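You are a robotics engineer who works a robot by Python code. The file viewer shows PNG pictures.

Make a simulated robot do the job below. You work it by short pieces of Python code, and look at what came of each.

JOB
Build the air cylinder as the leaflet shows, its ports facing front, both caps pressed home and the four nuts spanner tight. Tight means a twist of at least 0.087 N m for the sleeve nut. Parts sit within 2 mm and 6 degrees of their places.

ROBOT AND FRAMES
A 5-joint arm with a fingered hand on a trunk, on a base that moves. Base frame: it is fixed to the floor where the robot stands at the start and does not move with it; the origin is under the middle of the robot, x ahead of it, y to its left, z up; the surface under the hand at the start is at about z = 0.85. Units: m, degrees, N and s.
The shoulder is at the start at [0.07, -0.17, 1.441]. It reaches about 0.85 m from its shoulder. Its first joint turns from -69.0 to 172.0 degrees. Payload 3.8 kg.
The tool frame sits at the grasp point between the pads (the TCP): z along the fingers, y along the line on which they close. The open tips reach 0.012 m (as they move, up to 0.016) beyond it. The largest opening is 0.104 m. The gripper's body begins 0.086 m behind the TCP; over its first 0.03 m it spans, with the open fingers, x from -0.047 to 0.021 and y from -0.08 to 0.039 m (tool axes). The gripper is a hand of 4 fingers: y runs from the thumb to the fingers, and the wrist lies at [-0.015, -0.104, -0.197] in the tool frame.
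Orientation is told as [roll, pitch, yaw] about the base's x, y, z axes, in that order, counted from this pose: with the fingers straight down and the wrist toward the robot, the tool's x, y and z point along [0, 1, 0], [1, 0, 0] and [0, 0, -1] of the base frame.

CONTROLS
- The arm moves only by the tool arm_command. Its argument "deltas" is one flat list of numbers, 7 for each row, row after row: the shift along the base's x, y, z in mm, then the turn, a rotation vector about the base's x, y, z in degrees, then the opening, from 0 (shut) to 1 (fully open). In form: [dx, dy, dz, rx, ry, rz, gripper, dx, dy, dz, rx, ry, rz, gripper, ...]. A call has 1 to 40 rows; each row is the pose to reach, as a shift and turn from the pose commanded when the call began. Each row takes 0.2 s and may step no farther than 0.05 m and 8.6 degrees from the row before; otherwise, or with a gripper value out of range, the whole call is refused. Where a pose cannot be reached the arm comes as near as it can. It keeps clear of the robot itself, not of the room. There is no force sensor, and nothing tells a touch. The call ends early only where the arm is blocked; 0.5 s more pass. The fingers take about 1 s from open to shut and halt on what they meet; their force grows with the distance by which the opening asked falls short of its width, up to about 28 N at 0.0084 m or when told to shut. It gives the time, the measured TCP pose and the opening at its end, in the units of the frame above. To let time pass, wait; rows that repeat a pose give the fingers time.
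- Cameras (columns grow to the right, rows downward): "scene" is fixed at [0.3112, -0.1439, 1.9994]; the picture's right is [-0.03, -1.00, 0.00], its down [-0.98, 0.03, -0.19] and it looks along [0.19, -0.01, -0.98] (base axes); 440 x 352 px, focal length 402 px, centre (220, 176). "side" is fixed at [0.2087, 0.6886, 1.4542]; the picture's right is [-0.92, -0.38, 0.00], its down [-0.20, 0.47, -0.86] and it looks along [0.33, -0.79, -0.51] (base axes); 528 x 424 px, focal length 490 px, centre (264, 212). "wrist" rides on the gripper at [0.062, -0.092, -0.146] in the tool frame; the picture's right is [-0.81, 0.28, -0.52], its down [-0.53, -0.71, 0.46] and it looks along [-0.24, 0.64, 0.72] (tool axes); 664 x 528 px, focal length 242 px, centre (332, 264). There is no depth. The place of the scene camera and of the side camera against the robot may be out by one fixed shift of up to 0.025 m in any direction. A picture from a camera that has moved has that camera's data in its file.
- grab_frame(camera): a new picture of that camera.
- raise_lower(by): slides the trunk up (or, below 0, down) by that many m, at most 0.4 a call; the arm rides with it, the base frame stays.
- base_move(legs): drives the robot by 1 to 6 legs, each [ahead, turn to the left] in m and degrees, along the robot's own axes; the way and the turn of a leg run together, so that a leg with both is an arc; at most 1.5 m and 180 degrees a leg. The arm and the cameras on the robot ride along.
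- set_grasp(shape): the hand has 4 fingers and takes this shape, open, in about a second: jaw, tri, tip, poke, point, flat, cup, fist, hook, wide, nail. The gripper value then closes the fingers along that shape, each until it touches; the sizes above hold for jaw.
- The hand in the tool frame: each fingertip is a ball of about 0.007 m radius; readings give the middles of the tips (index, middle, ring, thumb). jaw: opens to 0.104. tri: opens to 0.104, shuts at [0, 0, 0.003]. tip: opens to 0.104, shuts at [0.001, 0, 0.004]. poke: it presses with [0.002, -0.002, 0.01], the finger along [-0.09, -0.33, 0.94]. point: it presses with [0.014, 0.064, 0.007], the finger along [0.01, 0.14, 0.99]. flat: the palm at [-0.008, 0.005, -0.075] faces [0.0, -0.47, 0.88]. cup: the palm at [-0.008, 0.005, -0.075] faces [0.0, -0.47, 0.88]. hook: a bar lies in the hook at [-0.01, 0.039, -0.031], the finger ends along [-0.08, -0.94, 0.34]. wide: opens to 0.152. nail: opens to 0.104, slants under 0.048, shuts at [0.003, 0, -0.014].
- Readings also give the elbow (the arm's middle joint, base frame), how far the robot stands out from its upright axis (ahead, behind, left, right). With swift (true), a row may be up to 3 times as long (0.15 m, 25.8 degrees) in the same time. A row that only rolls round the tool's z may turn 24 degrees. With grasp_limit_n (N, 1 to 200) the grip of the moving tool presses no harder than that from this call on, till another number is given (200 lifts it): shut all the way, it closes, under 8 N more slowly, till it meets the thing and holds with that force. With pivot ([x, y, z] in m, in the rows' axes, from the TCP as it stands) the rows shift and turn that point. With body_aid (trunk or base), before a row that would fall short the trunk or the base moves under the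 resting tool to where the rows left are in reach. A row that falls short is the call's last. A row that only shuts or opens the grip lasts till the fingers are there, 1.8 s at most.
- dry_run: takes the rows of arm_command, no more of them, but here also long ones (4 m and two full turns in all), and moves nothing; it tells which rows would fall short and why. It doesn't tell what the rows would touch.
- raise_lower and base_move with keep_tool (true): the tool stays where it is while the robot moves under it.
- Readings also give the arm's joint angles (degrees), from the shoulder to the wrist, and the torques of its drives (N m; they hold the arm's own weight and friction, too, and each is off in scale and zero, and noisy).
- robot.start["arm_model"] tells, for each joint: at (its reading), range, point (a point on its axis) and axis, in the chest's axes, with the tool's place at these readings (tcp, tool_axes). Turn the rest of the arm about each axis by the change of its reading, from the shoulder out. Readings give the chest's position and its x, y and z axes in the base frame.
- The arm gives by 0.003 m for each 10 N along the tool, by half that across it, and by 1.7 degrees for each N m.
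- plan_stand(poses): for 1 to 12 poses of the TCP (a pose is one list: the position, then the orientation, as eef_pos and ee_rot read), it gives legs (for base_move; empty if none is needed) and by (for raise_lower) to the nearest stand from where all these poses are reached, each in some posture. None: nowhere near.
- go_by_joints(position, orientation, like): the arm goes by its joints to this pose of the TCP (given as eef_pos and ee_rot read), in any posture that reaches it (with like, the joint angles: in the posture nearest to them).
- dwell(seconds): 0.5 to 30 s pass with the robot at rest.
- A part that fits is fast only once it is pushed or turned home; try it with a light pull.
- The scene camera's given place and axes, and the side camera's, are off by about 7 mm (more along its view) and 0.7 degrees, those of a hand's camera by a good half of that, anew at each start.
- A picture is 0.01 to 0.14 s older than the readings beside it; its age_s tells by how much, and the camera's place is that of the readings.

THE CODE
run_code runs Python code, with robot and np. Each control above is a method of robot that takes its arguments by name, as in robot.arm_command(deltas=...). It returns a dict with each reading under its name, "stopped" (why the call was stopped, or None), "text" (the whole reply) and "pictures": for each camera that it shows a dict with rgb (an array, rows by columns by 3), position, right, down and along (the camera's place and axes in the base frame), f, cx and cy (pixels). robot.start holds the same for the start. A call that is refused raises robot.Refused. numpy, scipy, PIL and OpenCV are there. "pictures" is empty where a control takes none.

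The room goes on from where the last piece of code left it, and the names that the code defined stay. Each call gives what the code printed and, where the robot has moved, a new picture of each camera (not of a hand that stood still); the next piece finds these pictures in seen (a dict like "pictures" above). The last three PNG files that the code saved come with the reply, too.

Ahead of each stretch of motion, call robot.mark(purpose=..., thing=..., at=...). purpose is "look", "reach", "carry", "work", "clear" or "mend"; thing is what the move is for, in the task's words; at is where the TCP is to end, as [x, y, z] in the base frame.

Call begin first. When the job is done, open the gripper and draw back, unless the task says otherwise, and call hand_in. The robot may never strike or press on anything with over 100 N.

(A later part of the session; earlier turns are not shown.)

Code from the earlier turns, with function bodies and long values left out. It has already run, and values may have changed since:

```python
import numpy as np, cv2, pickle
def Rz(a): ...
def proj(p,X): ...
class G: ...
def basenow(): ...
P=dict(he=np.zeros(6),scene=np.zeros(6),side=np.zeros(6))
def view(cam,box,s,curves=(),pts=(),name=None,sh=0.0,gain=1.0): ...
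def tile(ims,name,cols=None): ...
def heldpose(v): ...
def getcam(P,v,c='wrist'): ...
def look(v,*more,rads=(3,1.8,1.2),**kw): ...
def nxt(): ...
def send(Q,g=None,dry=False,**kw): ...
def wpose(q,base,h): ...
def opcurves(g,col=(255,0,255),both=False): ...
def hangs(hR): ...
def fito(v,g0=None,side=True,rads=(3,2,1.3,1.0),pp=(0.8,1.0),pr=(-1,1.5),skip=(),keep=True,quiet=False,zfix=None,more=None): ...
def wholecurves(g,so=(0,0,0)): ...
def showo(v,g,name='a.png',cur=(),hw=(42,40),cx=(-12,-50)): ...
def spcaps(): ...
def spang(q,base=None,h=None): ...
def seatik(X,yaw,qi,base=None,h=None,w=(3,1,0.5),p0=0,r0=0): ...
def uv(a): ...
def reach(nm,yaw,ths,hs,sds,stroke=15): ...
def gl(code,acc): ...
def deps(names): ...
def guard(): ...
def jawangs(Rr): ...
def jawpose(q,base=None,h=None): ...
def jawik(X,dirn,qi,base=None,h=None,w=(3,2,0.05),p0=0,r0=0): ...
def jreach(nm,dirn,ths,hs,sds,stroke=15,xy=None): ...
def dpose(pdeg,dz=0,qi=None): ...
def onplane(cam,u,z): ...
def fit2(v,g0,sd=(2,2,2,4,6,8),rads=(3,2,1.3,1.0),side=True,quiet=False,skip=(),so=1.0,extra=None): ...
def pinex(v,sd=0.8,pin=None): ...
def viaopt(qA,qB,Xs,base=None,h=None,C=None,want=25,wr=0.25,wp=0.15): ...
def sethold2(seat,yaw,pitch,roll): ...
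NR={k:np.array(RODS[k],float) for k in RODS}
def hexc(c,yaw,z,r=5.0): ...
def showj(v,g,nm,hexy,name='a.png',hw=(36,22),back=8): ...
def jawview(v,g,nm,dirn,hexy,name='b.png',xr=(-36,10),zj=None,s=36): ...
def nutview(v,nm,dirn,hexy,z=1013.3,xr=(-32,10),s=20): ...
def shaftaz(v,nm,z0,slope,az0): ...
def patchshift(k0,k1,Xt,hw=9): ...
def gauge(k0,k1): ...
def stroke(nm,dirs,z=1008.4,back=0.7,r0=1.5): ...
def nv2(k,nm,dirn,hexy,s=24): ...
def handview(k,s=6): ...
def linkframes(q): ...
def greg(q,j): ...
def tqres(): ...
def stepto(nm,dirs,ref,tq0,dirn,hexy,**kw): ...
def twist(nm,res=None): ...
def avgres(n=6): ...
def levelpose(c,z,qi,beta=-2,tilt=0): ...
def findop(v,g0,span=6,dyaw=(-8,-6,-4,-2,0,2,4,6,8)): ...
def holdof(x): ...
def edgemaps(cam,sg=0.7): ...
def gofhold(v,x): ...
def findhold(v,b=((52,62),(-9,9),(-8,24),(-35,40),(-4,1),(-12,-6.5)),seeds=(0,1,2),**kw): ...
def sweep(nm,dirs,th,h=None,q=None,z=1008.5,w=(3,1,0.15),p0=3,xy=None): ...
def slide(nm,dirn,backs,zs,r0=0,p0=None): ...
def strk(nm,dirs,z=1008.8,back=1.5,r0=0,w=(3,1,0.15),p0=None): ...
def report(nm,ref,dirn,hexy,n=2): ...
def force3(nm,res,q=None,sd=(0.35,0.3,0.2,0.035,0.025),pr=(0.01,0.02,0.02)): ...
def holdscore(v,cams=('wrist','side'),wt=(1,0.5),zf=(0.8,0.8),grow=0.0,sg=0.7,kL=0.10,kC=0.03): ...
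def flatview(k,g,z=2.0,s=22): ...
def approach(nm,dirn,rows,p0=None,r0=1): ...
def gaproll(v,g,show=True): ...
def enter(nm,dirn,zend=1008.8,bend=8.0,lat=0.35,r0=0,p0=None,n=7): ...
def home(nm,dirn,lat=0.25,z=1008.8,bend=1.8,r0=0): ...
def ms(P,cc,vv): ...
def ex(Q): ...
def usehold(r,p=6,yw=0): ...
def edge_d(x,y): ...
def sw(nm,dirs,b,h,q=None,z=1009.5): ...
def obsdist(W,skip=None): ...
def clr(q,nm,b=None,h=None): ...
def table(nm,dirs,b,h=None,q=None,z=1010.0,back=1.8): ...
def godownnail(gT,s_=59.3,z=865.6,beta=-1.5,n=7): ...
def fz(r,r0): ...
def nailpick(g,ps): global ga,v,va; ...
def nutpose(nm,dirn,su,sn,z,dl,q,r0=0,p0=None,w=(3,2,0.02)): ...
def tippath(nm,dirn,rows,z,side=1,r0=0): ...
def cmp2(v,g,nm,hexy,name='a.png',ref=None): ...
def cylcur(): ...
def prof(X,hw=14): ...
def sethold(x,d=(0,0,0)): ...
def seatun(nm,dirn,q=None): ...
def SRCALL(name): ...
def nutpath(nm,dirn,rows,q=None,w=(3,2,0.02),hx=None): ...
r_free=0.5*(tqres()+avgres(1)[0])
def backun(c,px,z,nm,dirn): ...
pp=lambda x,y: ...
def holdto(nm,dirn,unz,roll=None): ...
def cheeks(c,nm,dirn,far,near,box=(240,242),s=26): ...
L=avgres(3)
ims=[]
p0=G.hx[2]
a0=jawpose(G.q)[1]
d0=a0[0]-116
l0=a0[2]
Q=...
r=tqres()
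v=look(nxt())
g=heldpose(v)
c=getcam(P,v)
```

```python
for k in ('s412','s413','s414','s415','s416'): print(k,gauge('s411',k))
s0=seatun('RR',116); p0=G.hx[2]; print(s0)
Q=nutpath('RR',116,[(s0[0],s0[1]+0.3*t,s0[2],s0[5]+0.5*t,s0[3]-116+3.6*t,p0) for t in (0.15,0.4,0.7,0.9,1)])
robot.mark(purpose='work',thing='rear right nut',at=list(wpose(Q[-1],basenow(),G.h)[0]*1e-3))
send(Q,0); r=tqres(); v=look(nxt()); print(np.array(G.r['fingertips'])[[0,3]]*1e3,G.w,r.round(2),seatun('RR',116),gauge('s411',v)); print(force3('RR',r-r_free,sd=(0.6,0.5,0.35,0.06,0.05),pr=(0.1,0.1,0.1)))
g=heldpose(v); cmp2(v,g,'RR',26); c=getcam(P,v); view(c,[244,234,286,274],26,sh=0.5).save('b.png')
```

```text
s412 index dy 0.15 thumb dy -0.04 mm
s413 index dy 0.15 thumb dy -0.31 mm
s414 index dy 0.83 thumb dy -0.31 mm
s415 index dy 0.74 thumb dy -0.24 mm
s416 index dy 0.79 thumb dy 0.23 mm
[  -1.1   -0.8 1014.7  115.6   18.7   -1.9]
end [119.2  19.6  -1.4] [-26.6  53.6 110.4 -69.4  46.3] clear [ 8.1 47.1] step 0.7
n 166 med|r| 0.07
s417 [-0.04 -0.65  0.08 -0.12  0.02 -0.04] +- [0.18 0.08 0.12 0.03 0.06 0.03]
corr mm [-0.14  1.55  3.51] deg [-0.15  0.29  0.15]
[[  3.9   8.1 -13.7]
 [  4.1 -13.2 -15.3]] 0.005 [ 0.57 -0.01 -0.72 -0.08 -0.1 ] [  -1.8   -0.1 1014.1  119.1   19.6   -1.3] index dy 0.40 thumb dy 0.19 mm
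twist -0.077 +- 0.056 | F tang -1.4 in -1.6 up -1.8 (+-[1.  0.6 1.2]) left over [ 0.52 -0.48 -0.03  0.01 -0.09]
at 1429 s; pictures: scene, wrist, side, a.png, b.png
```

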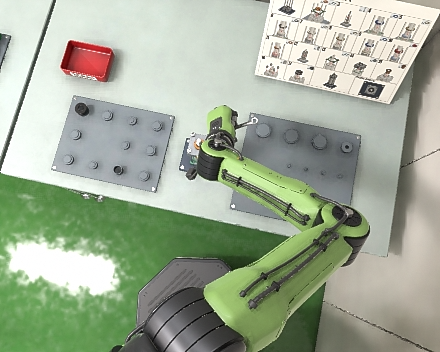

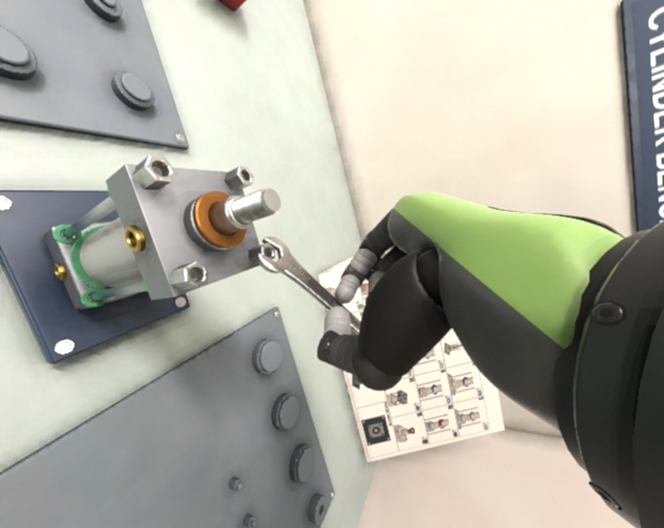

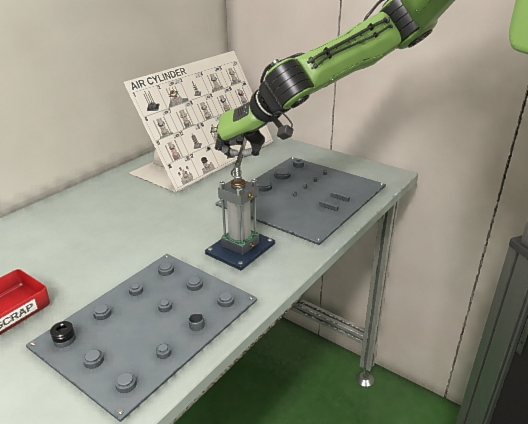

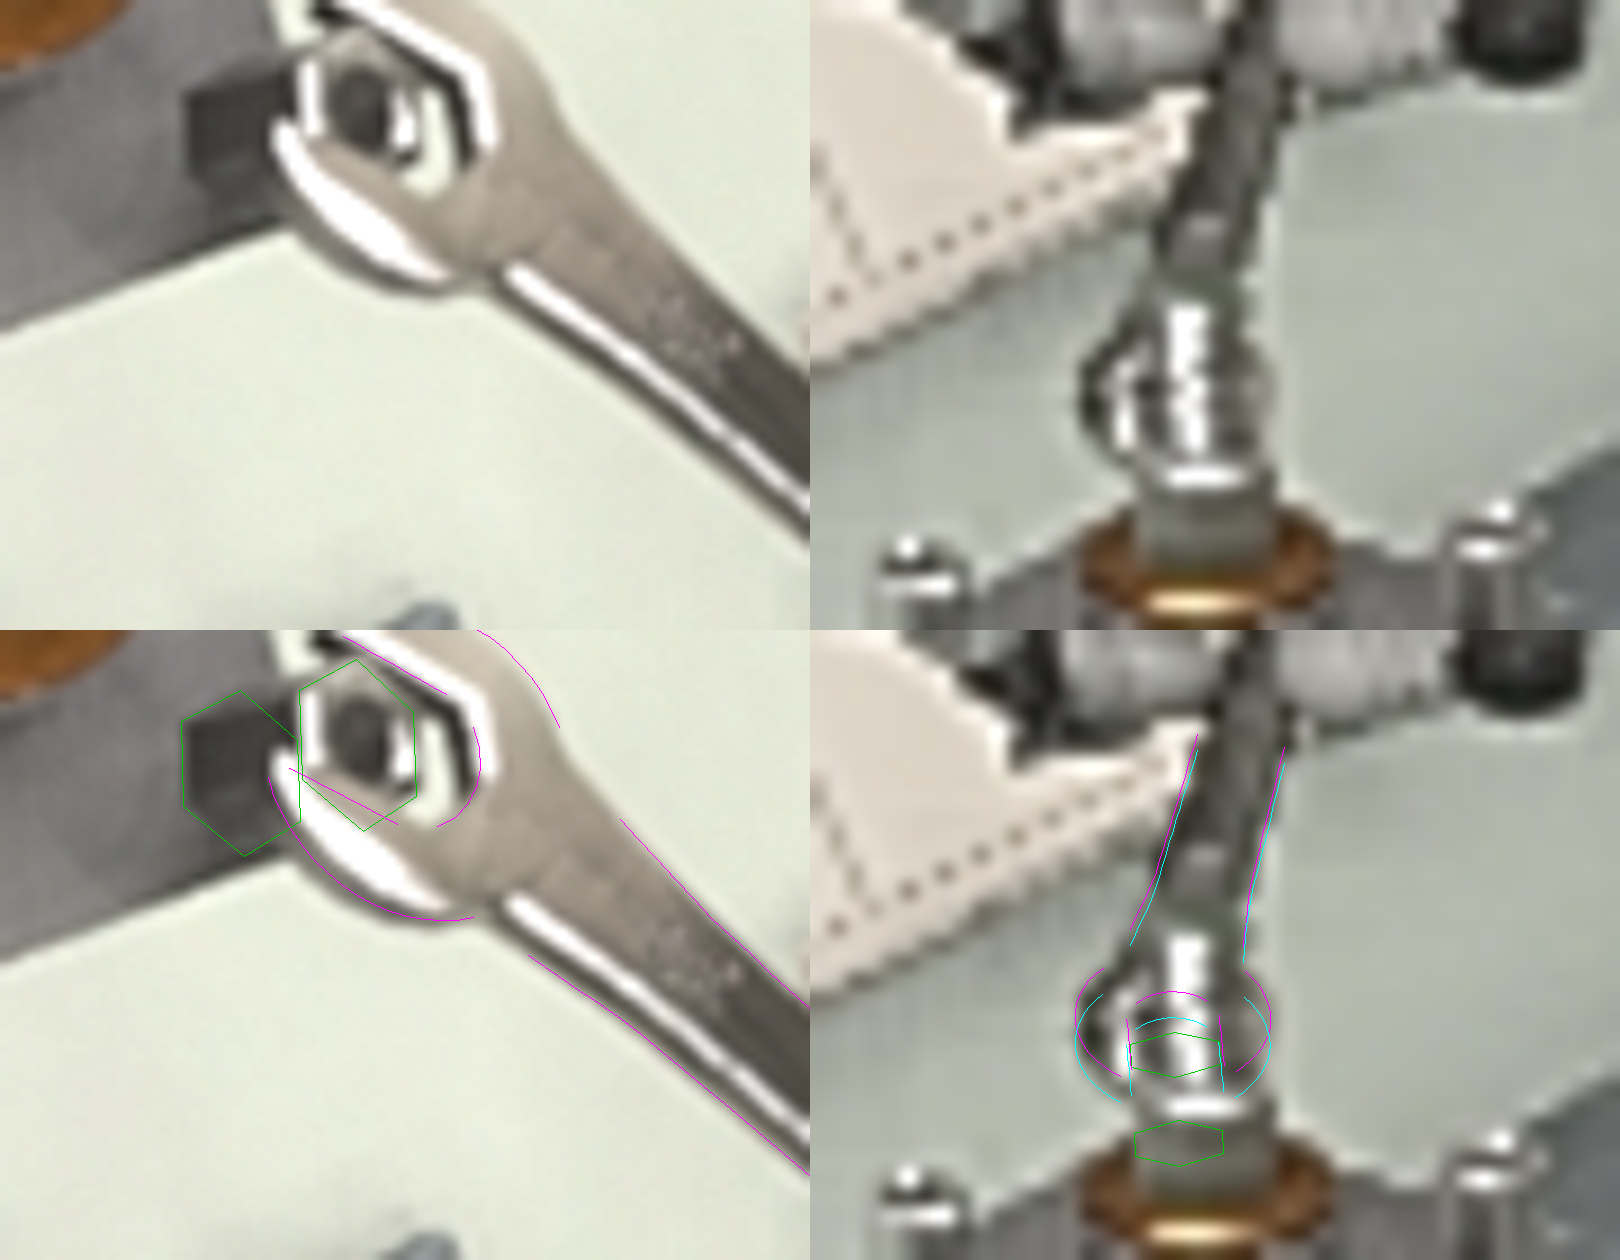

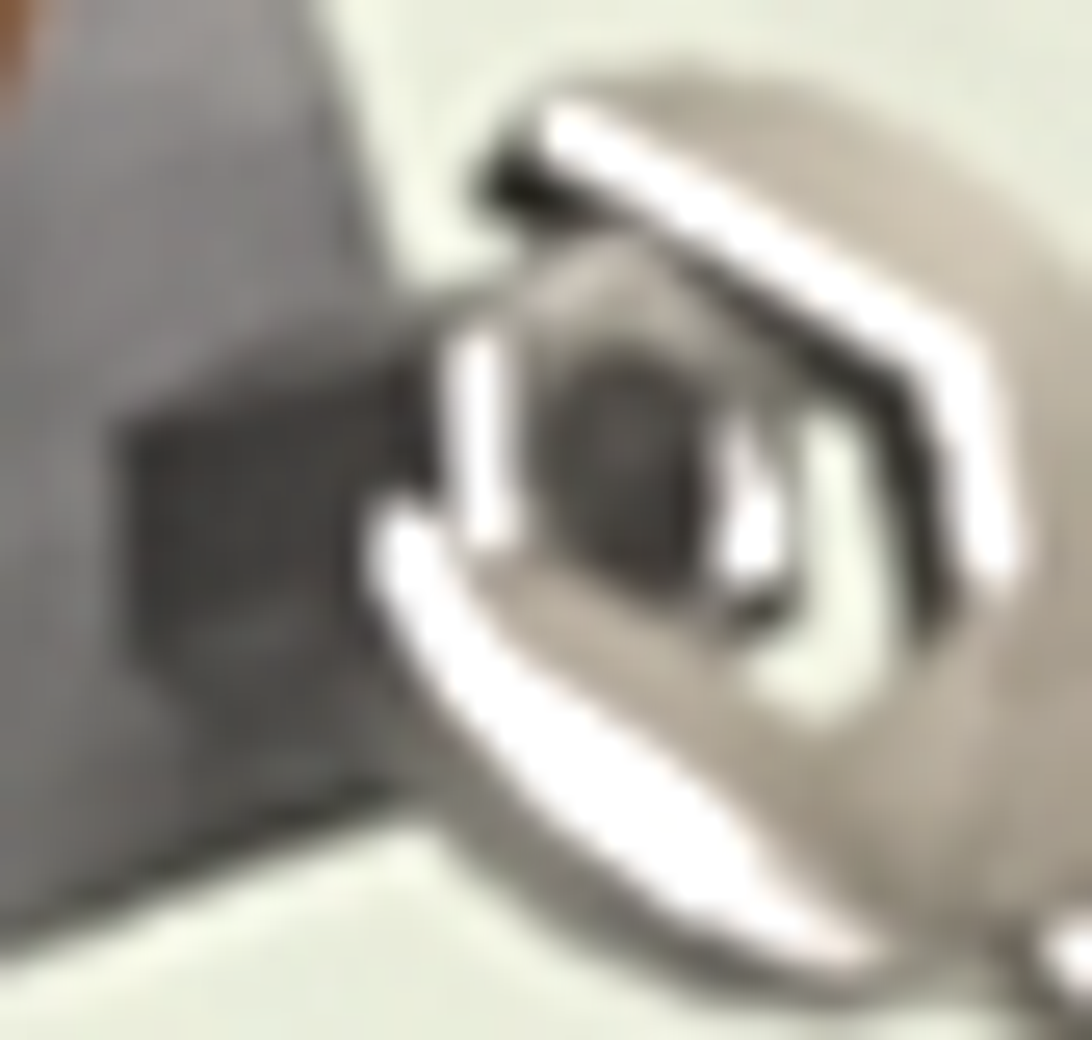

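```python
s0=seatun('RR',116); p0=G.hx[2]; print(s0)
Q=nutpath('RR',116,[(-2.3,-0.5,1014.1,-1.5,2.8,p0),(-3.0,-1.1,1014.1,-2,2.2,p0),(-3.7,-1.0,1014.1,-2,1.6,p0),(-4.3,-0.2,1014.1,-1.2,1.2,p0),(-4.8,0.4,1014.0,-0.5,1.0,p0),(-5.0,0.1,1013.9,-0.5,1.0,p0)])
robot.mark(purpose='work',thing='rear right nut',at=list(wpose(Q[-1],basenow(),G.h)[0]*1e-3))
send(Q,0); r=tqres(); v=look(nxt()); print(np.array(G.r['fingertips'])[[0,3]]*1e3,G.w,r.round(2),seatun('RR',116),gauge('s411',v)); print(force3('RR',r-r_free,sd=(0.6,0.5,0.35,0.06,0.05),pr=(0.1,0.1,0.1)))
g=heldpose(v); cmp2(v,g,'RR',26); c=getcam(P,v); view(c,[244,234,286,274],26,sh=0.5).save('b.png'); tile([handview('s411'),handview(v)],'c.png',cols=2)
```

```text
[  -1.8   -0.1 1014.1  119.1   19.6   -1.3]
end [117.   20.3  -0.5] [-25.3  52.6 110.2 -72.2  45.7] clear [ 7.3 50.2] step 1.6
n 162 med|r| 0.08
s418 [-0.7  -0.54  0.   -0.05  0.02 -0.04] +- [0.17 0.07 0.12 0.02 0.05 0.03]
corr mm [0.   1.48 3.57] deg [-0.23  0.35 -0.07]
[[  3.9   8.1 -13.7]
 [  4.1 -13.2 -15.3]] 0.0049 [ 0.46  0.07 -0.82 -0.16 -0.15] [  -5.1   -0.2 1013.9  116.8   20.3   -0.4] index dy 0.90 thumb dy 0.22 mm
twist -0.067 +- 0.057 | F tang -1.1 in -2.0 up -1.5 (+-[1.  0.7 1.2]) left over [ 0.52 -0.54 -0.03  0.02 -0.12]
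at 1430 s; pictures: scene, wrist, side, a.png, b.png, c.png
```

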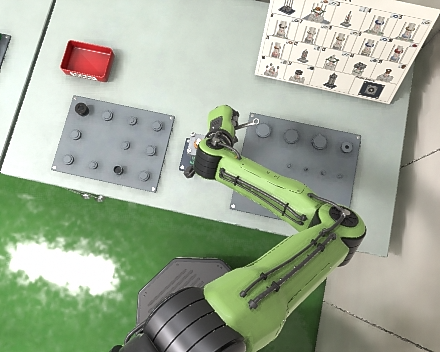

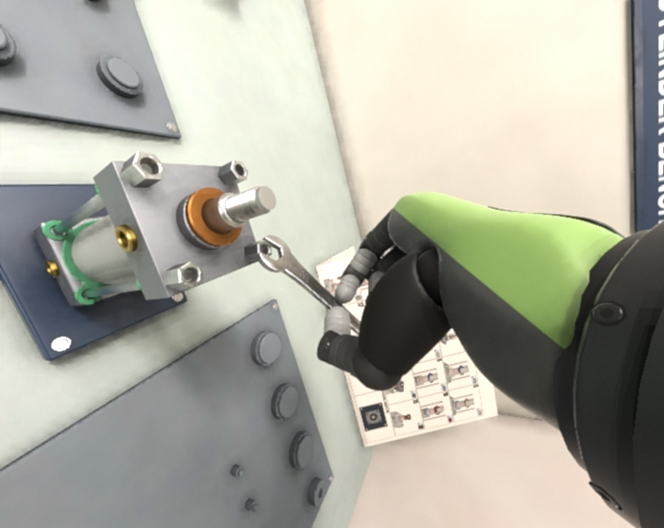

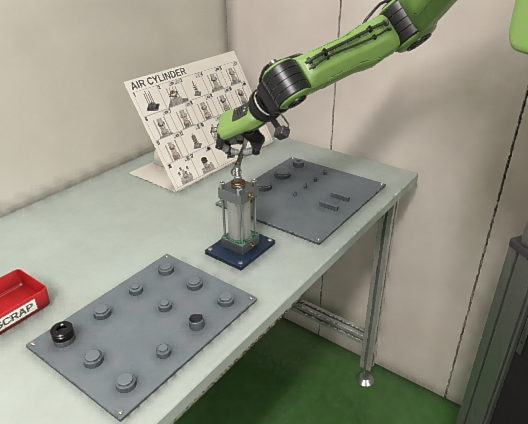

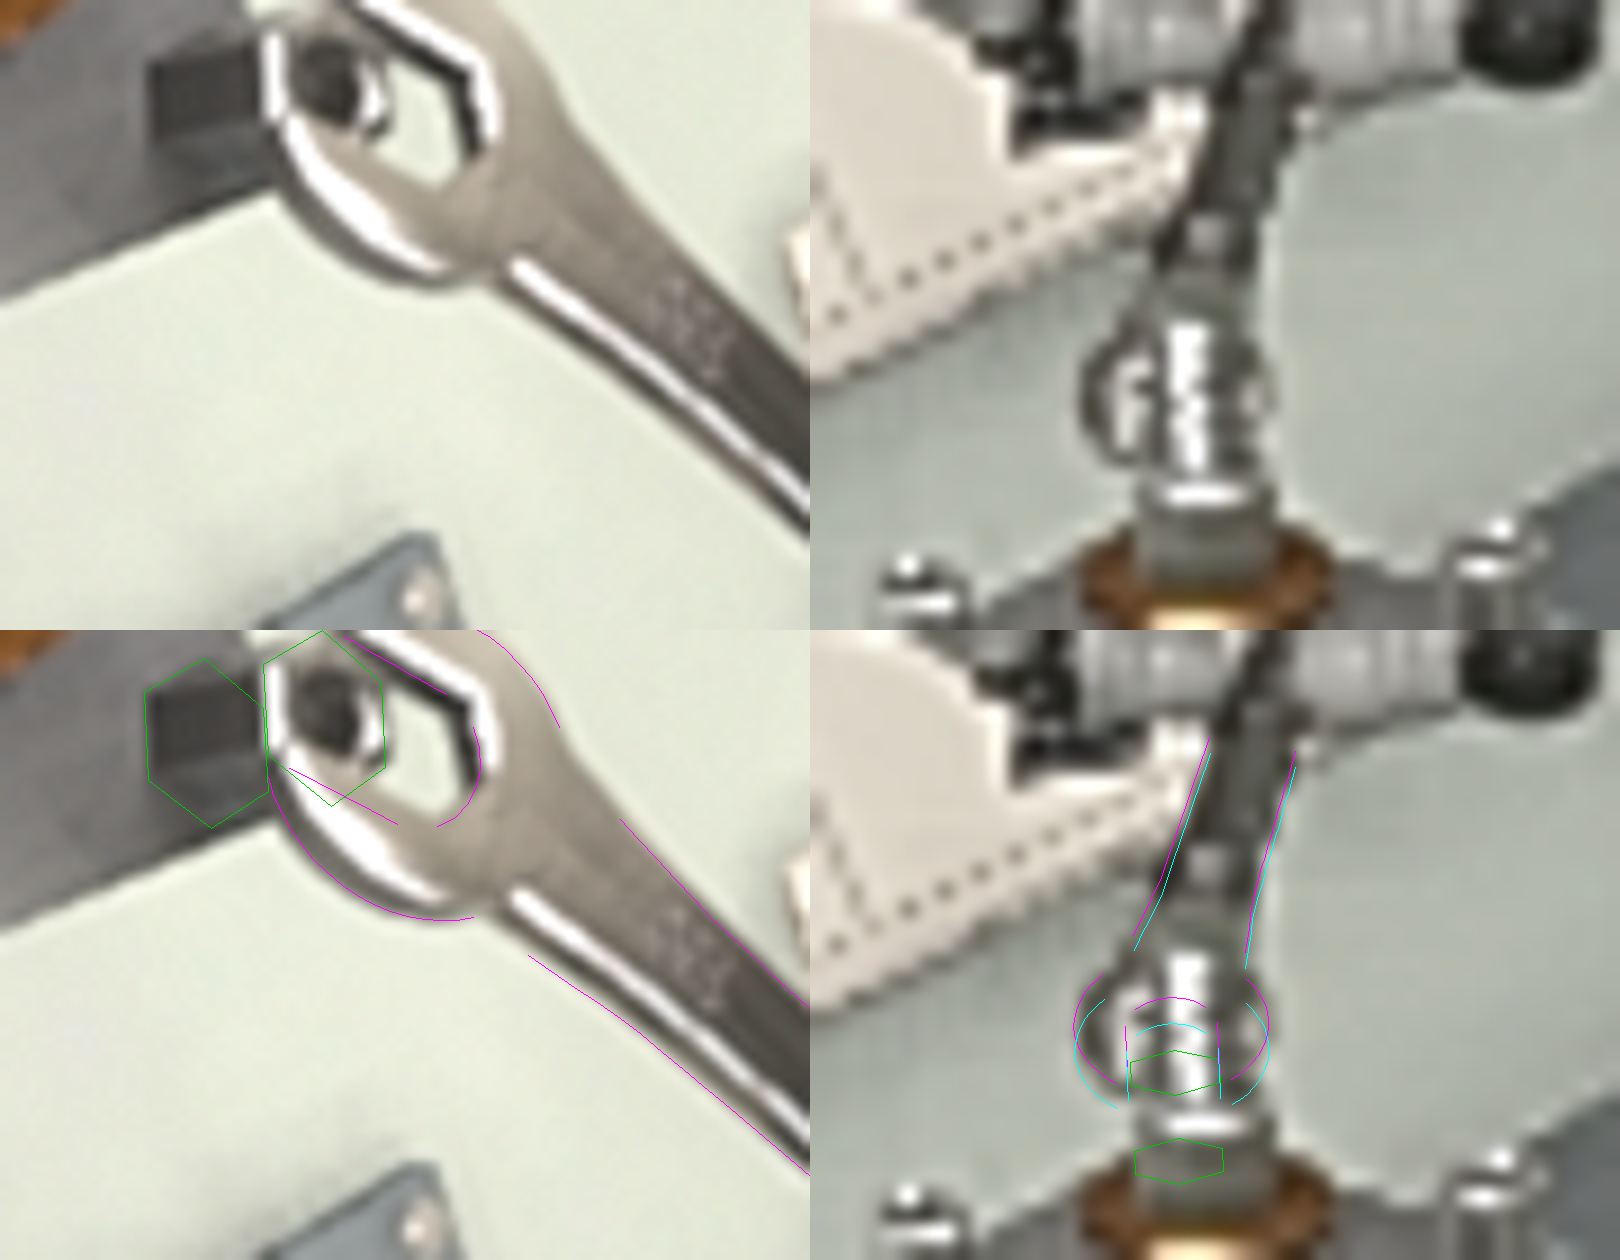

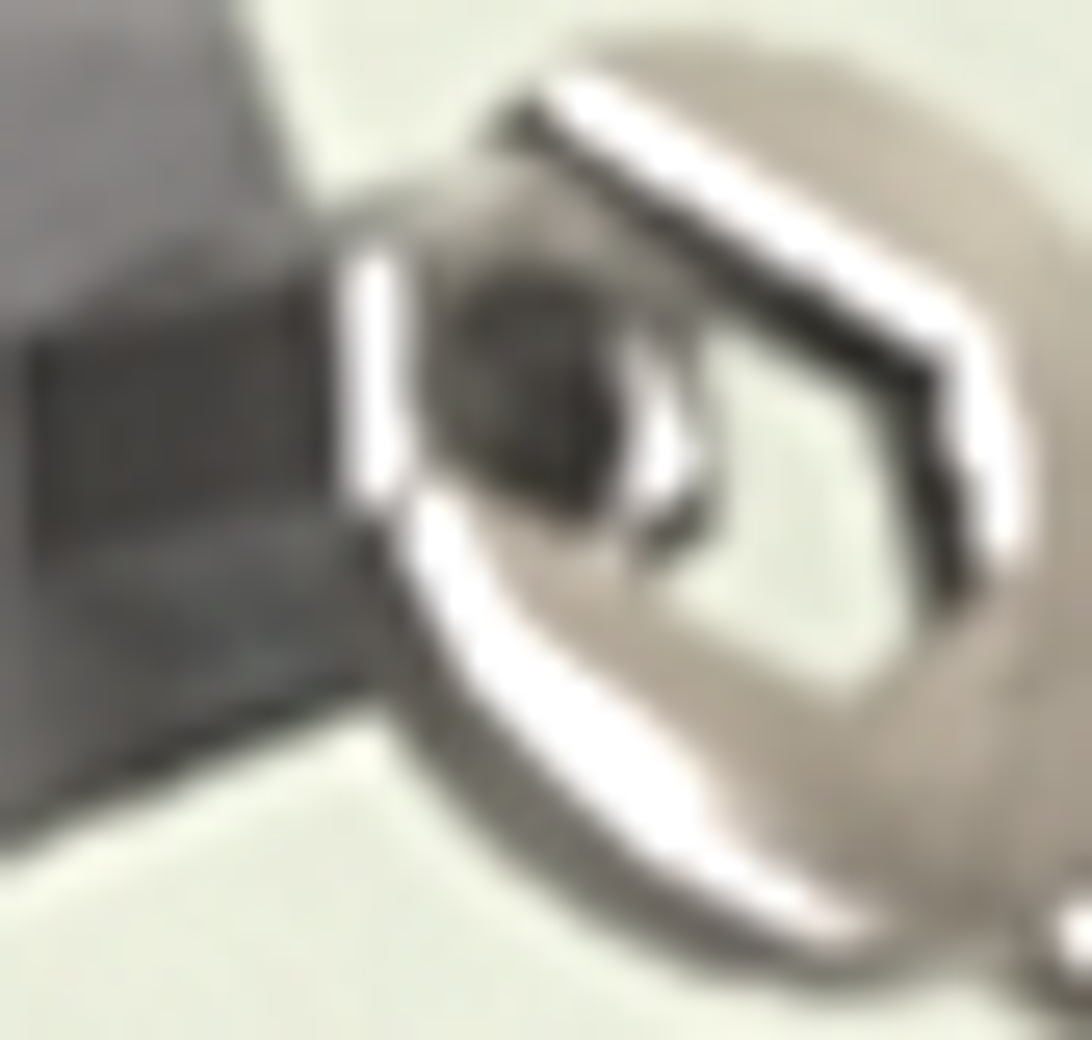

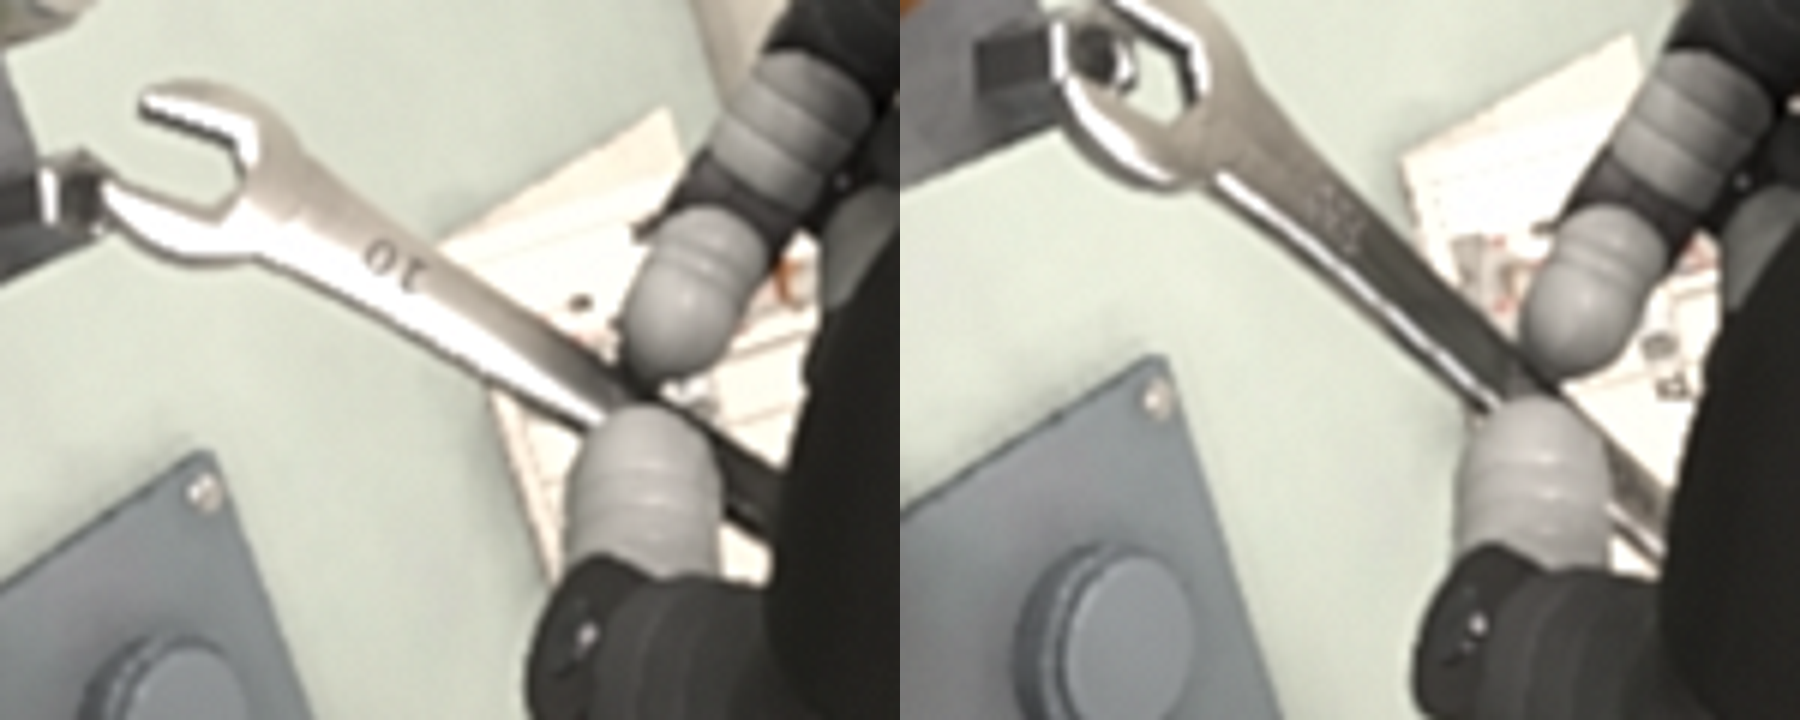

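```python
c=getcam(P,v); cheeks(c,'RR',116,[(480,145),(870,395)],[(425,480),(855,700)],box=(244,234))
cheeks(getcam(P,'s417'),'RR',116,[(470,185),(865,400)],[(405,495),(820,725)],box=(244,234))
cheeks(getcam(P,'s416'),'RR',116,[(445,245),(845,455)],[(375,550),(815,770)],box=(244,234))
ims=[]
for k in ('s412','s414','s416','s418'):
    cs=getcam(P,k,'side'); u=proj(cs,np.r_[NR['RR'],1018]*1e-3).round().astype(int); ims.append(view(cs,[u[0]-11,u[1]-14,u[0]+11,u[1]+12],20,sh=0.3,gain=1.2))
tile(ims,'a.png',cols=4)
ims=[]
for k in ('s412','s414','s416','s418'):
    cs=getcam(P,k,'scene'); u=proj(cs,np.r_[NR['RR'],1014]*1e-3).round().astype(int); ims.append(view(cs,[u[0]-10,u[1]-10,u[0]+10,u[1]+10],22,sh=0.3,gain=0.9))
tile(ims,'b.png',cols=4)
```

```text
far bottom at n -5.05 (u,z): [(np.float64(3.4), np.float64(1012.6)), (np.float64(-7.0), np.float64(1015.4))] slope 15
near top at n 5.2 (u,z): [(np.float64(3.8), np.float64(1016.2)), (np.float64(-5.7), np.float64(1020.3))] slope 23
far bottom at n -5.05 (u,z): [(np.float64(5.5), np.float64(1011.0)), (np.float64(-3.7), np.float64(1015.2))] slope 25
near top at n 5.2 (u,z): [(np.float64(6.1), np.float64(1014.8)), (np.float64(-3.4), np.float64(1018.6))] slope 22
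far bottom at n -5.05 (u,z): [(np.float64(5.5), np.float64(1011.0)), (np.float64(-4.4), np.float64(1014.5))] slope 19
near top at n 5.2 (u,z): [(np.float64(6.9), np.float64(1014.9)), (np.float64(-3.3), np.float64(1018.4))] slope 19
at 1430 s; pictures: a.png, b.png
```

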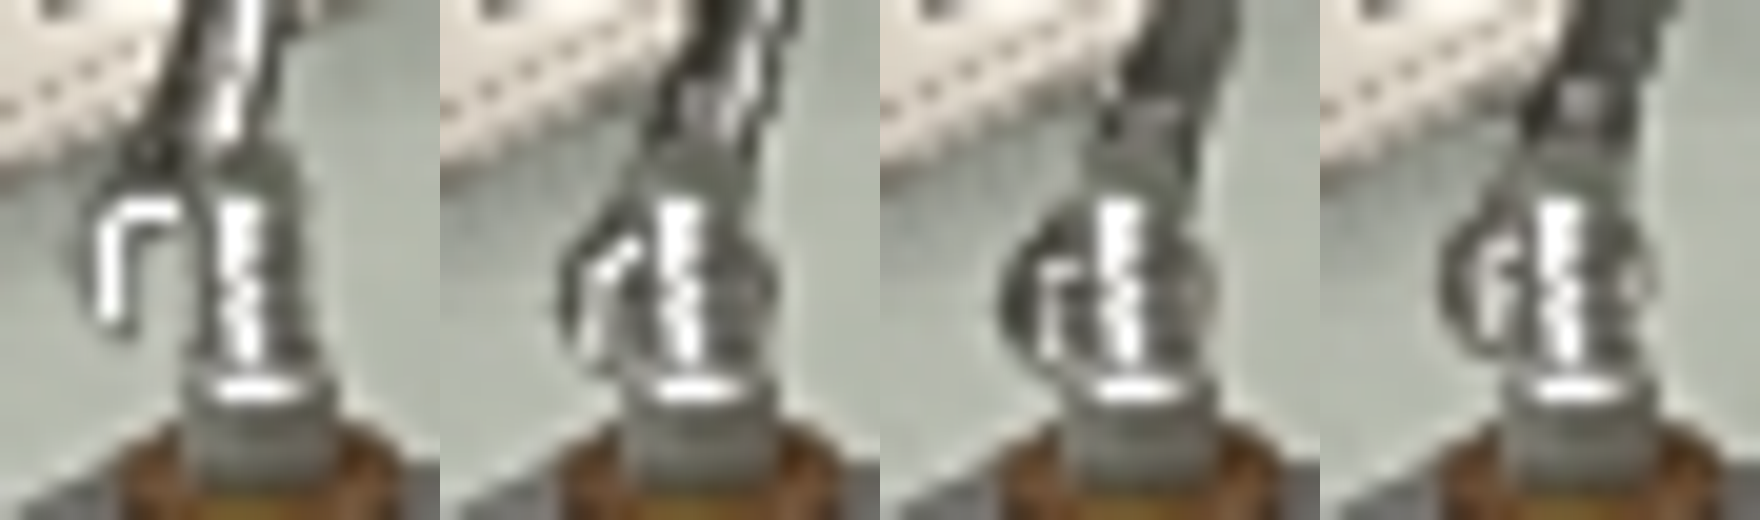

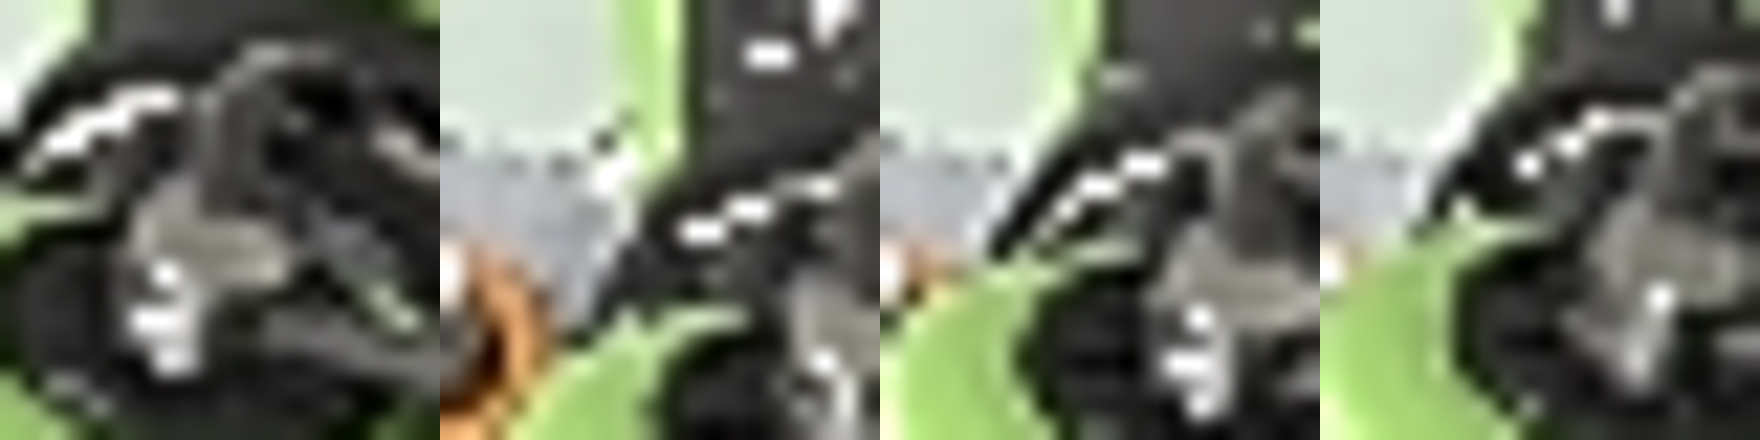

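```python
holdto('RR',116,[-2.9,-0.1,1016.7]); p0=G.hx[2]; s0=seatun('RR',116); l0=s0[5]
Q=nutpath('RR',116,[(-2.9,0.3,1016.2,l0,0.8,p0),(-2.9,0.9,1015.4,l0,0.6,p0),(-2.9,0.7,1014.6,l0,0.4,p0),(-2.9,-0.2,1013.8,l0,0.2,p0),(-2.9,-1.0,1013.0,l0,0,p0),(-2.9,-0.9,1012.3,l0,0,p0),(-2.9,-0.3,1011.8,l0,0,p0)])
robot.mark(purpose='work',thing='rear right nut',at=list(wpose(Q[-1],basenow(),G.h)[0]*1e-3))
send(Q,0); r=tqres(); v=look(nxt()); print(np.array(G.r['fingertips'])[[0,3]]*1e3,G.w,r.round(2),seatun('RR',116),gauge('s411',v))
def show3(v,nm,hexy,ref=None):
    g=heldpose(v); c=getcam(P,v); u=proj(c,np.r_[NR[nm],1013]*1e-3).round().astype(int); box=[u[0]-20,u[1]-18,u[0]+22,u[1]+22]; print('box',box[:2])
    cur=[(hexc(NR[nm],hexy,z)*1e-3,(0,200,0)) for z in (1013.2,1002)]
    view(c,box,26,sh=0.5).save('a.png'); cs=getcam(P,v,'side'); u=proj(cs,np.r_[NR[nm],1018]*1e-3).round().astype(int); bs=[u[0]-14,u[1]-16,u[0]+14,u[1]+12]
    tile([view(c,box,14,sh=0.5,curves=cur+opcurves(g)),view(cs,bs,20,sh=0.3,gain=1.2),view(cs,bs,20,sh=0.3,gain=1.2,curves=cur+opcurves(g,both=True))],'b.png',cols=3)
    tile([handview(ref or v),handview(v)],'c.png',cols=2); return box[:2]
box=show3(v,'RR',26,'s418')
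```

```text
hold [ 58.7   3.5 -14.1   4.5  -3.1  -8.5] [  -2.9   -0.1 1016.7  117.4   17.1   -1. ]
end [116.   16.4  -1. ] [-24.7  51.6 109.2 -72.3  45.9] clear [ 5.6 48.2] step 0.4
n 160 med|r| 0.10
s419 [ 0.25 -0.4  -0.61 -0.17  0.02 -0.14] +- [0.17 0.07 0.11 0.02 0.05 0.03]
corr mm [0.11 0.49 3.08] deg [0.01 0.22 0.16]
[[  3.9   8.1 -13.7]
 [  2.8 -12.8 -14.3]] 0.005 [-0.62  0.19  0.23 -0.16 -0.05] [  -3.8    0.3 1011.5  116.2   16.2   -1.2] index dy 0.04 thumb dy -0.43 mm
box [np.int64(250), np.int64(229)]
at 1432 s; pictures: scene, wrist, side, a.png, b.png, c.png
```

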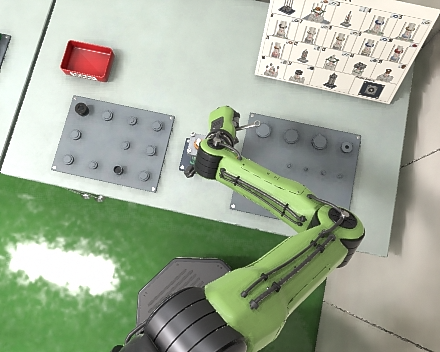

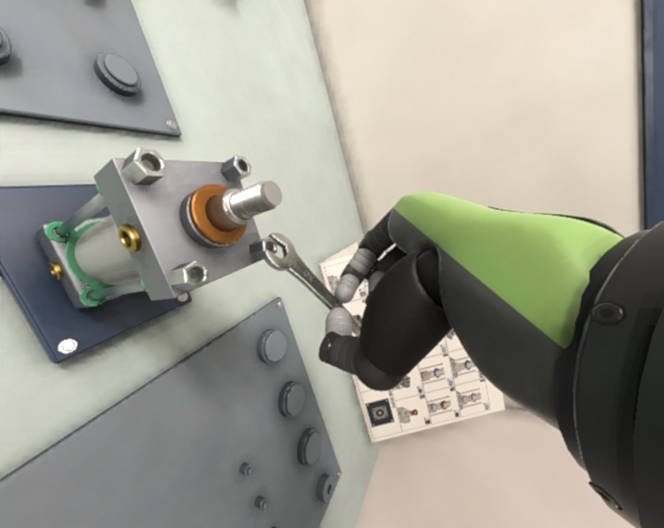

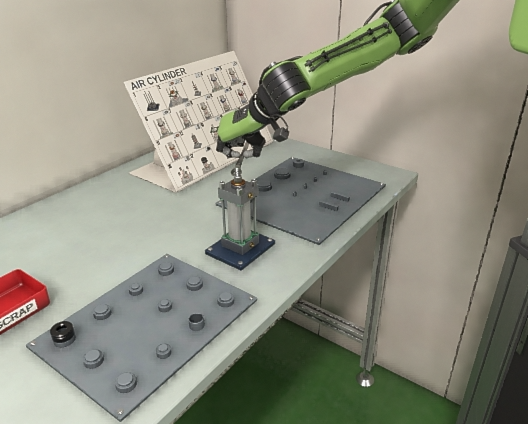

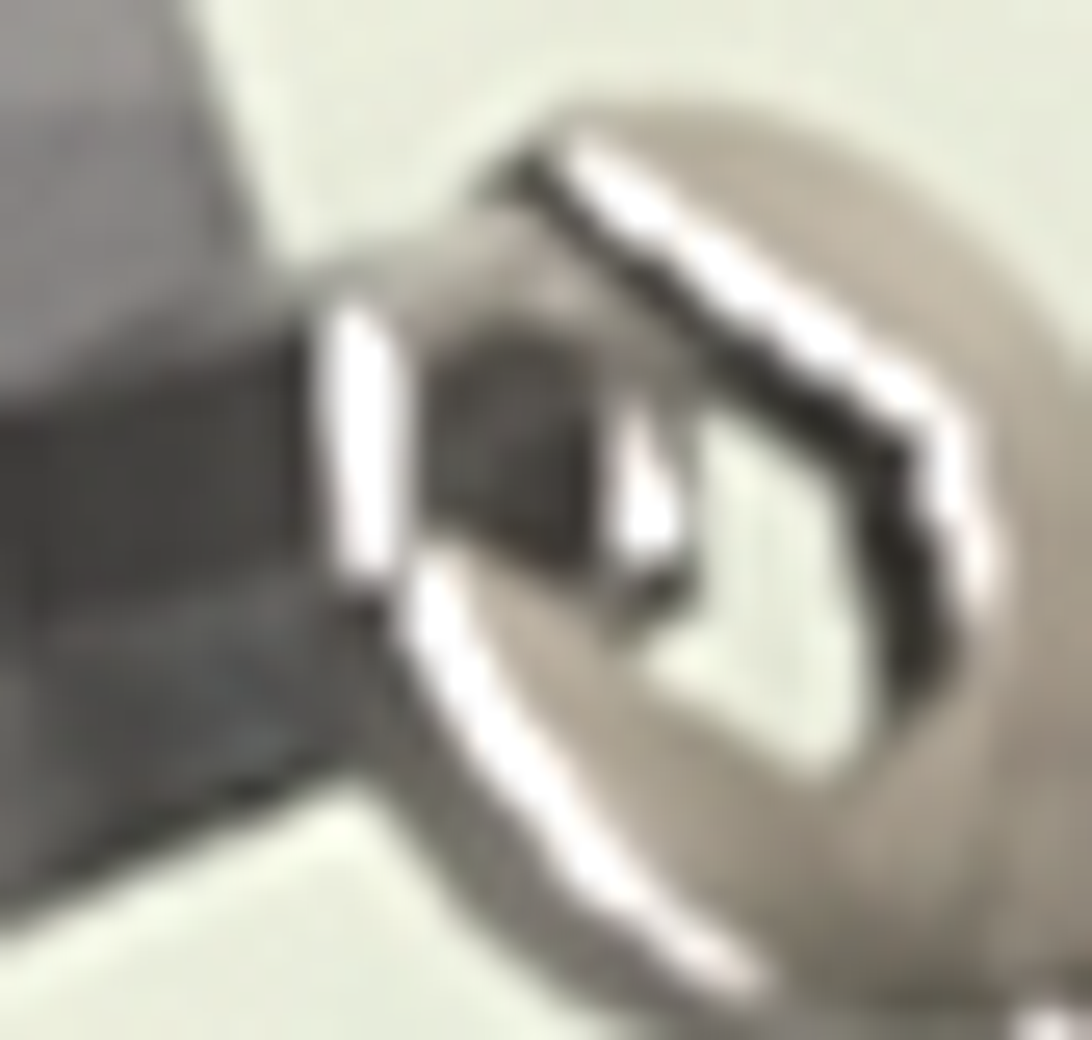

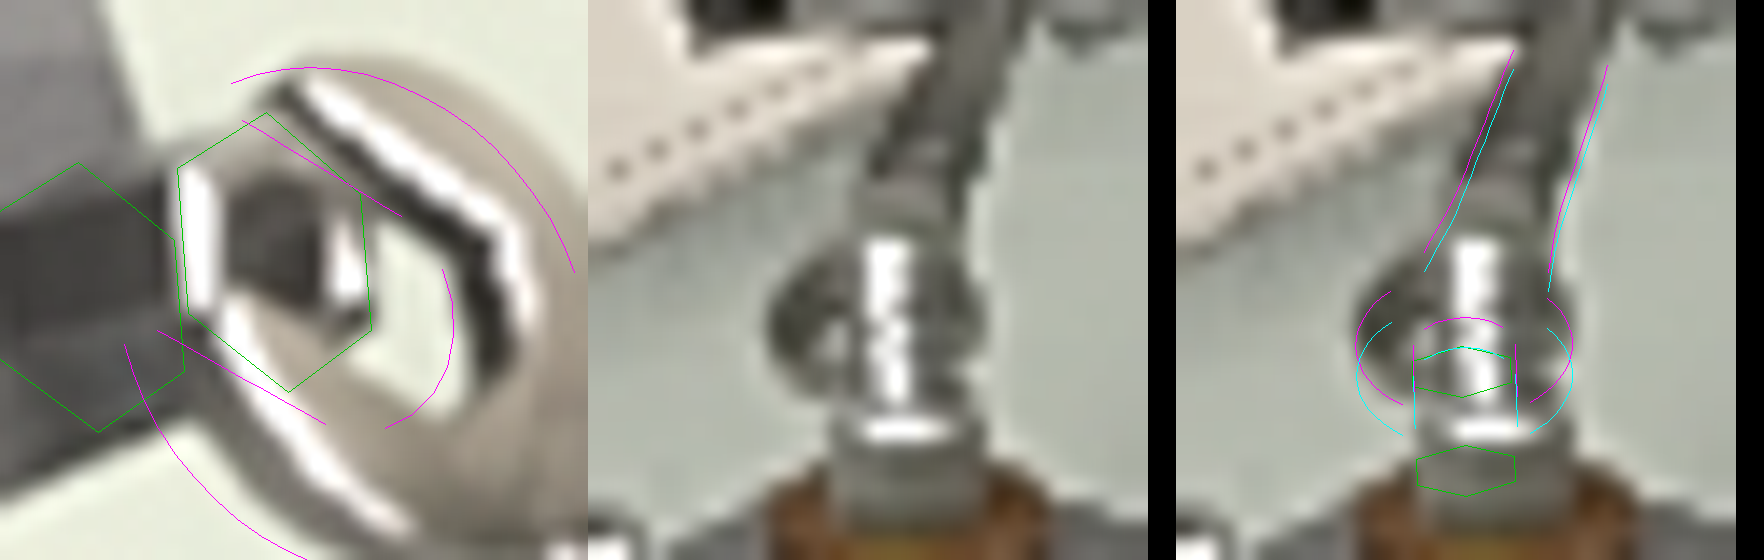

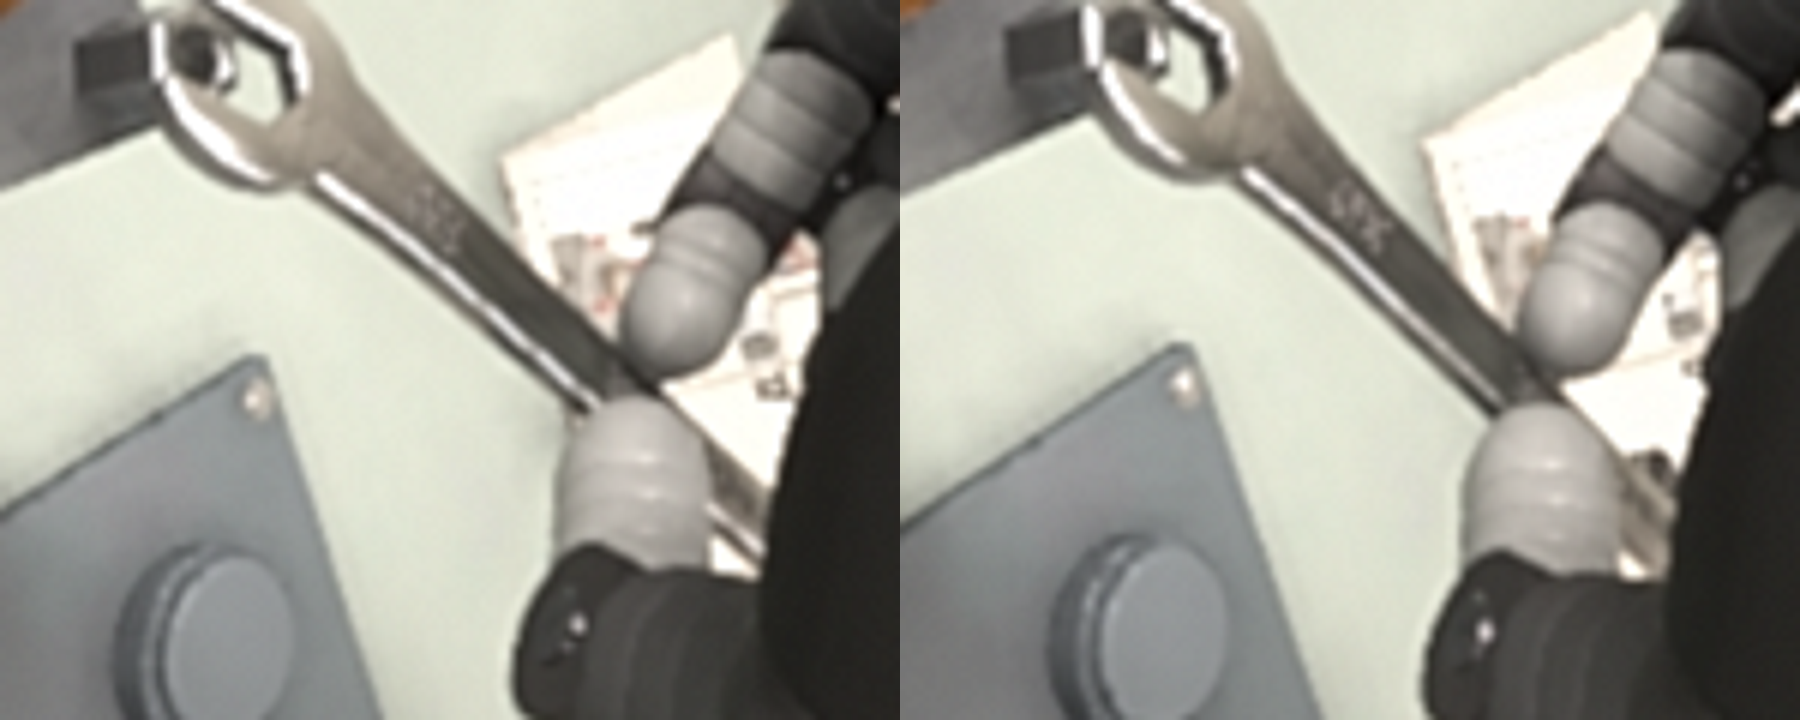

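```python
c=getcam(P,v); cheeks(c,'RR',116,[(460,205),(830,475)],[(420,545),(825,790)],box=box)
holdto('RR',116,[-3.2,0,1016.2]); p0=G.hx[2]; s0=seatun('RR',116); l0=s0[5]
def tipseat(tu,tn,dl,side=1,L=7.7): return np.array([tu,side*tn])-Rz(-side*dl)[:2,:2]@[L,side*5.2]
S1=tipseat(-5.5,6.0,14); S2=tipseat(-4,6.7,22); S3=tipseat(-3,6.8,25); print(S1,S2,S3)
Q=nutpath('RR',116,[(-4.5,0,1016.5,l0,0,p0),(-7.5,0,1017.1,l0,0,p0),(-11,0.2,1017.4,l0,-1,p0),(-14,0.9,1016,-0.6,-4,p0),(-14.7,1.9,1013,-0.3,-9,p0),(*S1,1010.5,0,-14,p0),(*(0.5*(S1+S2)),1009.4,0,-18,p0),(*S2,1009,0,-22,p0),(*S3,1009,0,-25,p0)])
robot.mark(purpose='mend',thing='rear right nut',at=list(wpose(Q[-1],basenow(),G.h)[0]*1e-3))
send(Q,0); r=tqres(); v=look(nxt()); print(np.array(G.r['fingertips'])[[0,3]]*1e3,G.w,r.round(2),seatun('RR',116),gauge('s411',v))
box=show3(v,'RR',26,'s419')
```

```text
far bottom at n -5.05 (u,z): [(np.float64(3.2), np.float64(1012.4)), (np.float64(-7.7), np.float64(1013.9))] slope 8
near top at n 5.2 (u,z): [(np.float64(3.7), np.float64(1016.2)), (np.float64(-6.5), np.float64(1018.6))] slope 13
hold [ 58.2   3.7 -18.7   4.5  -3.1  -8.5] [  -3.2    0.  1016.2  116.    11.9   -2.7]
[-14.2293   2.8173] [-13.0873   4.7631] [-12.1762   5.3414]
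end [91.  11.1  0. ] [-16.2  44.4 106.1 -92.9  54.2] clear [ 3.7 50.4] step 4.9
n 143 med|r| 0.11
s420 [ 0.48  0.19  0.47 -0.04  0.01 -0.07] +- [0.15 0.08 0.11 0.03 0.05 0.03]
corr mm [-0.19  1.42  3.36] deg [0.02 0.36 0.44]
[[  3.5   8.1 -13.3]
 [  3.  -12.  -14.9]] 0.0038 [0.19 0.52 0.63 0.05 0.04] [ -11.     5.5 1009.3   91.3   11.1    0.1] index dy -0.65 thumb dy 0.59 mm
box [np.int64(247), np.int64(217)]
at 1434 s; pictures: scene, wrist, side, a.png, b.png, c.png
```

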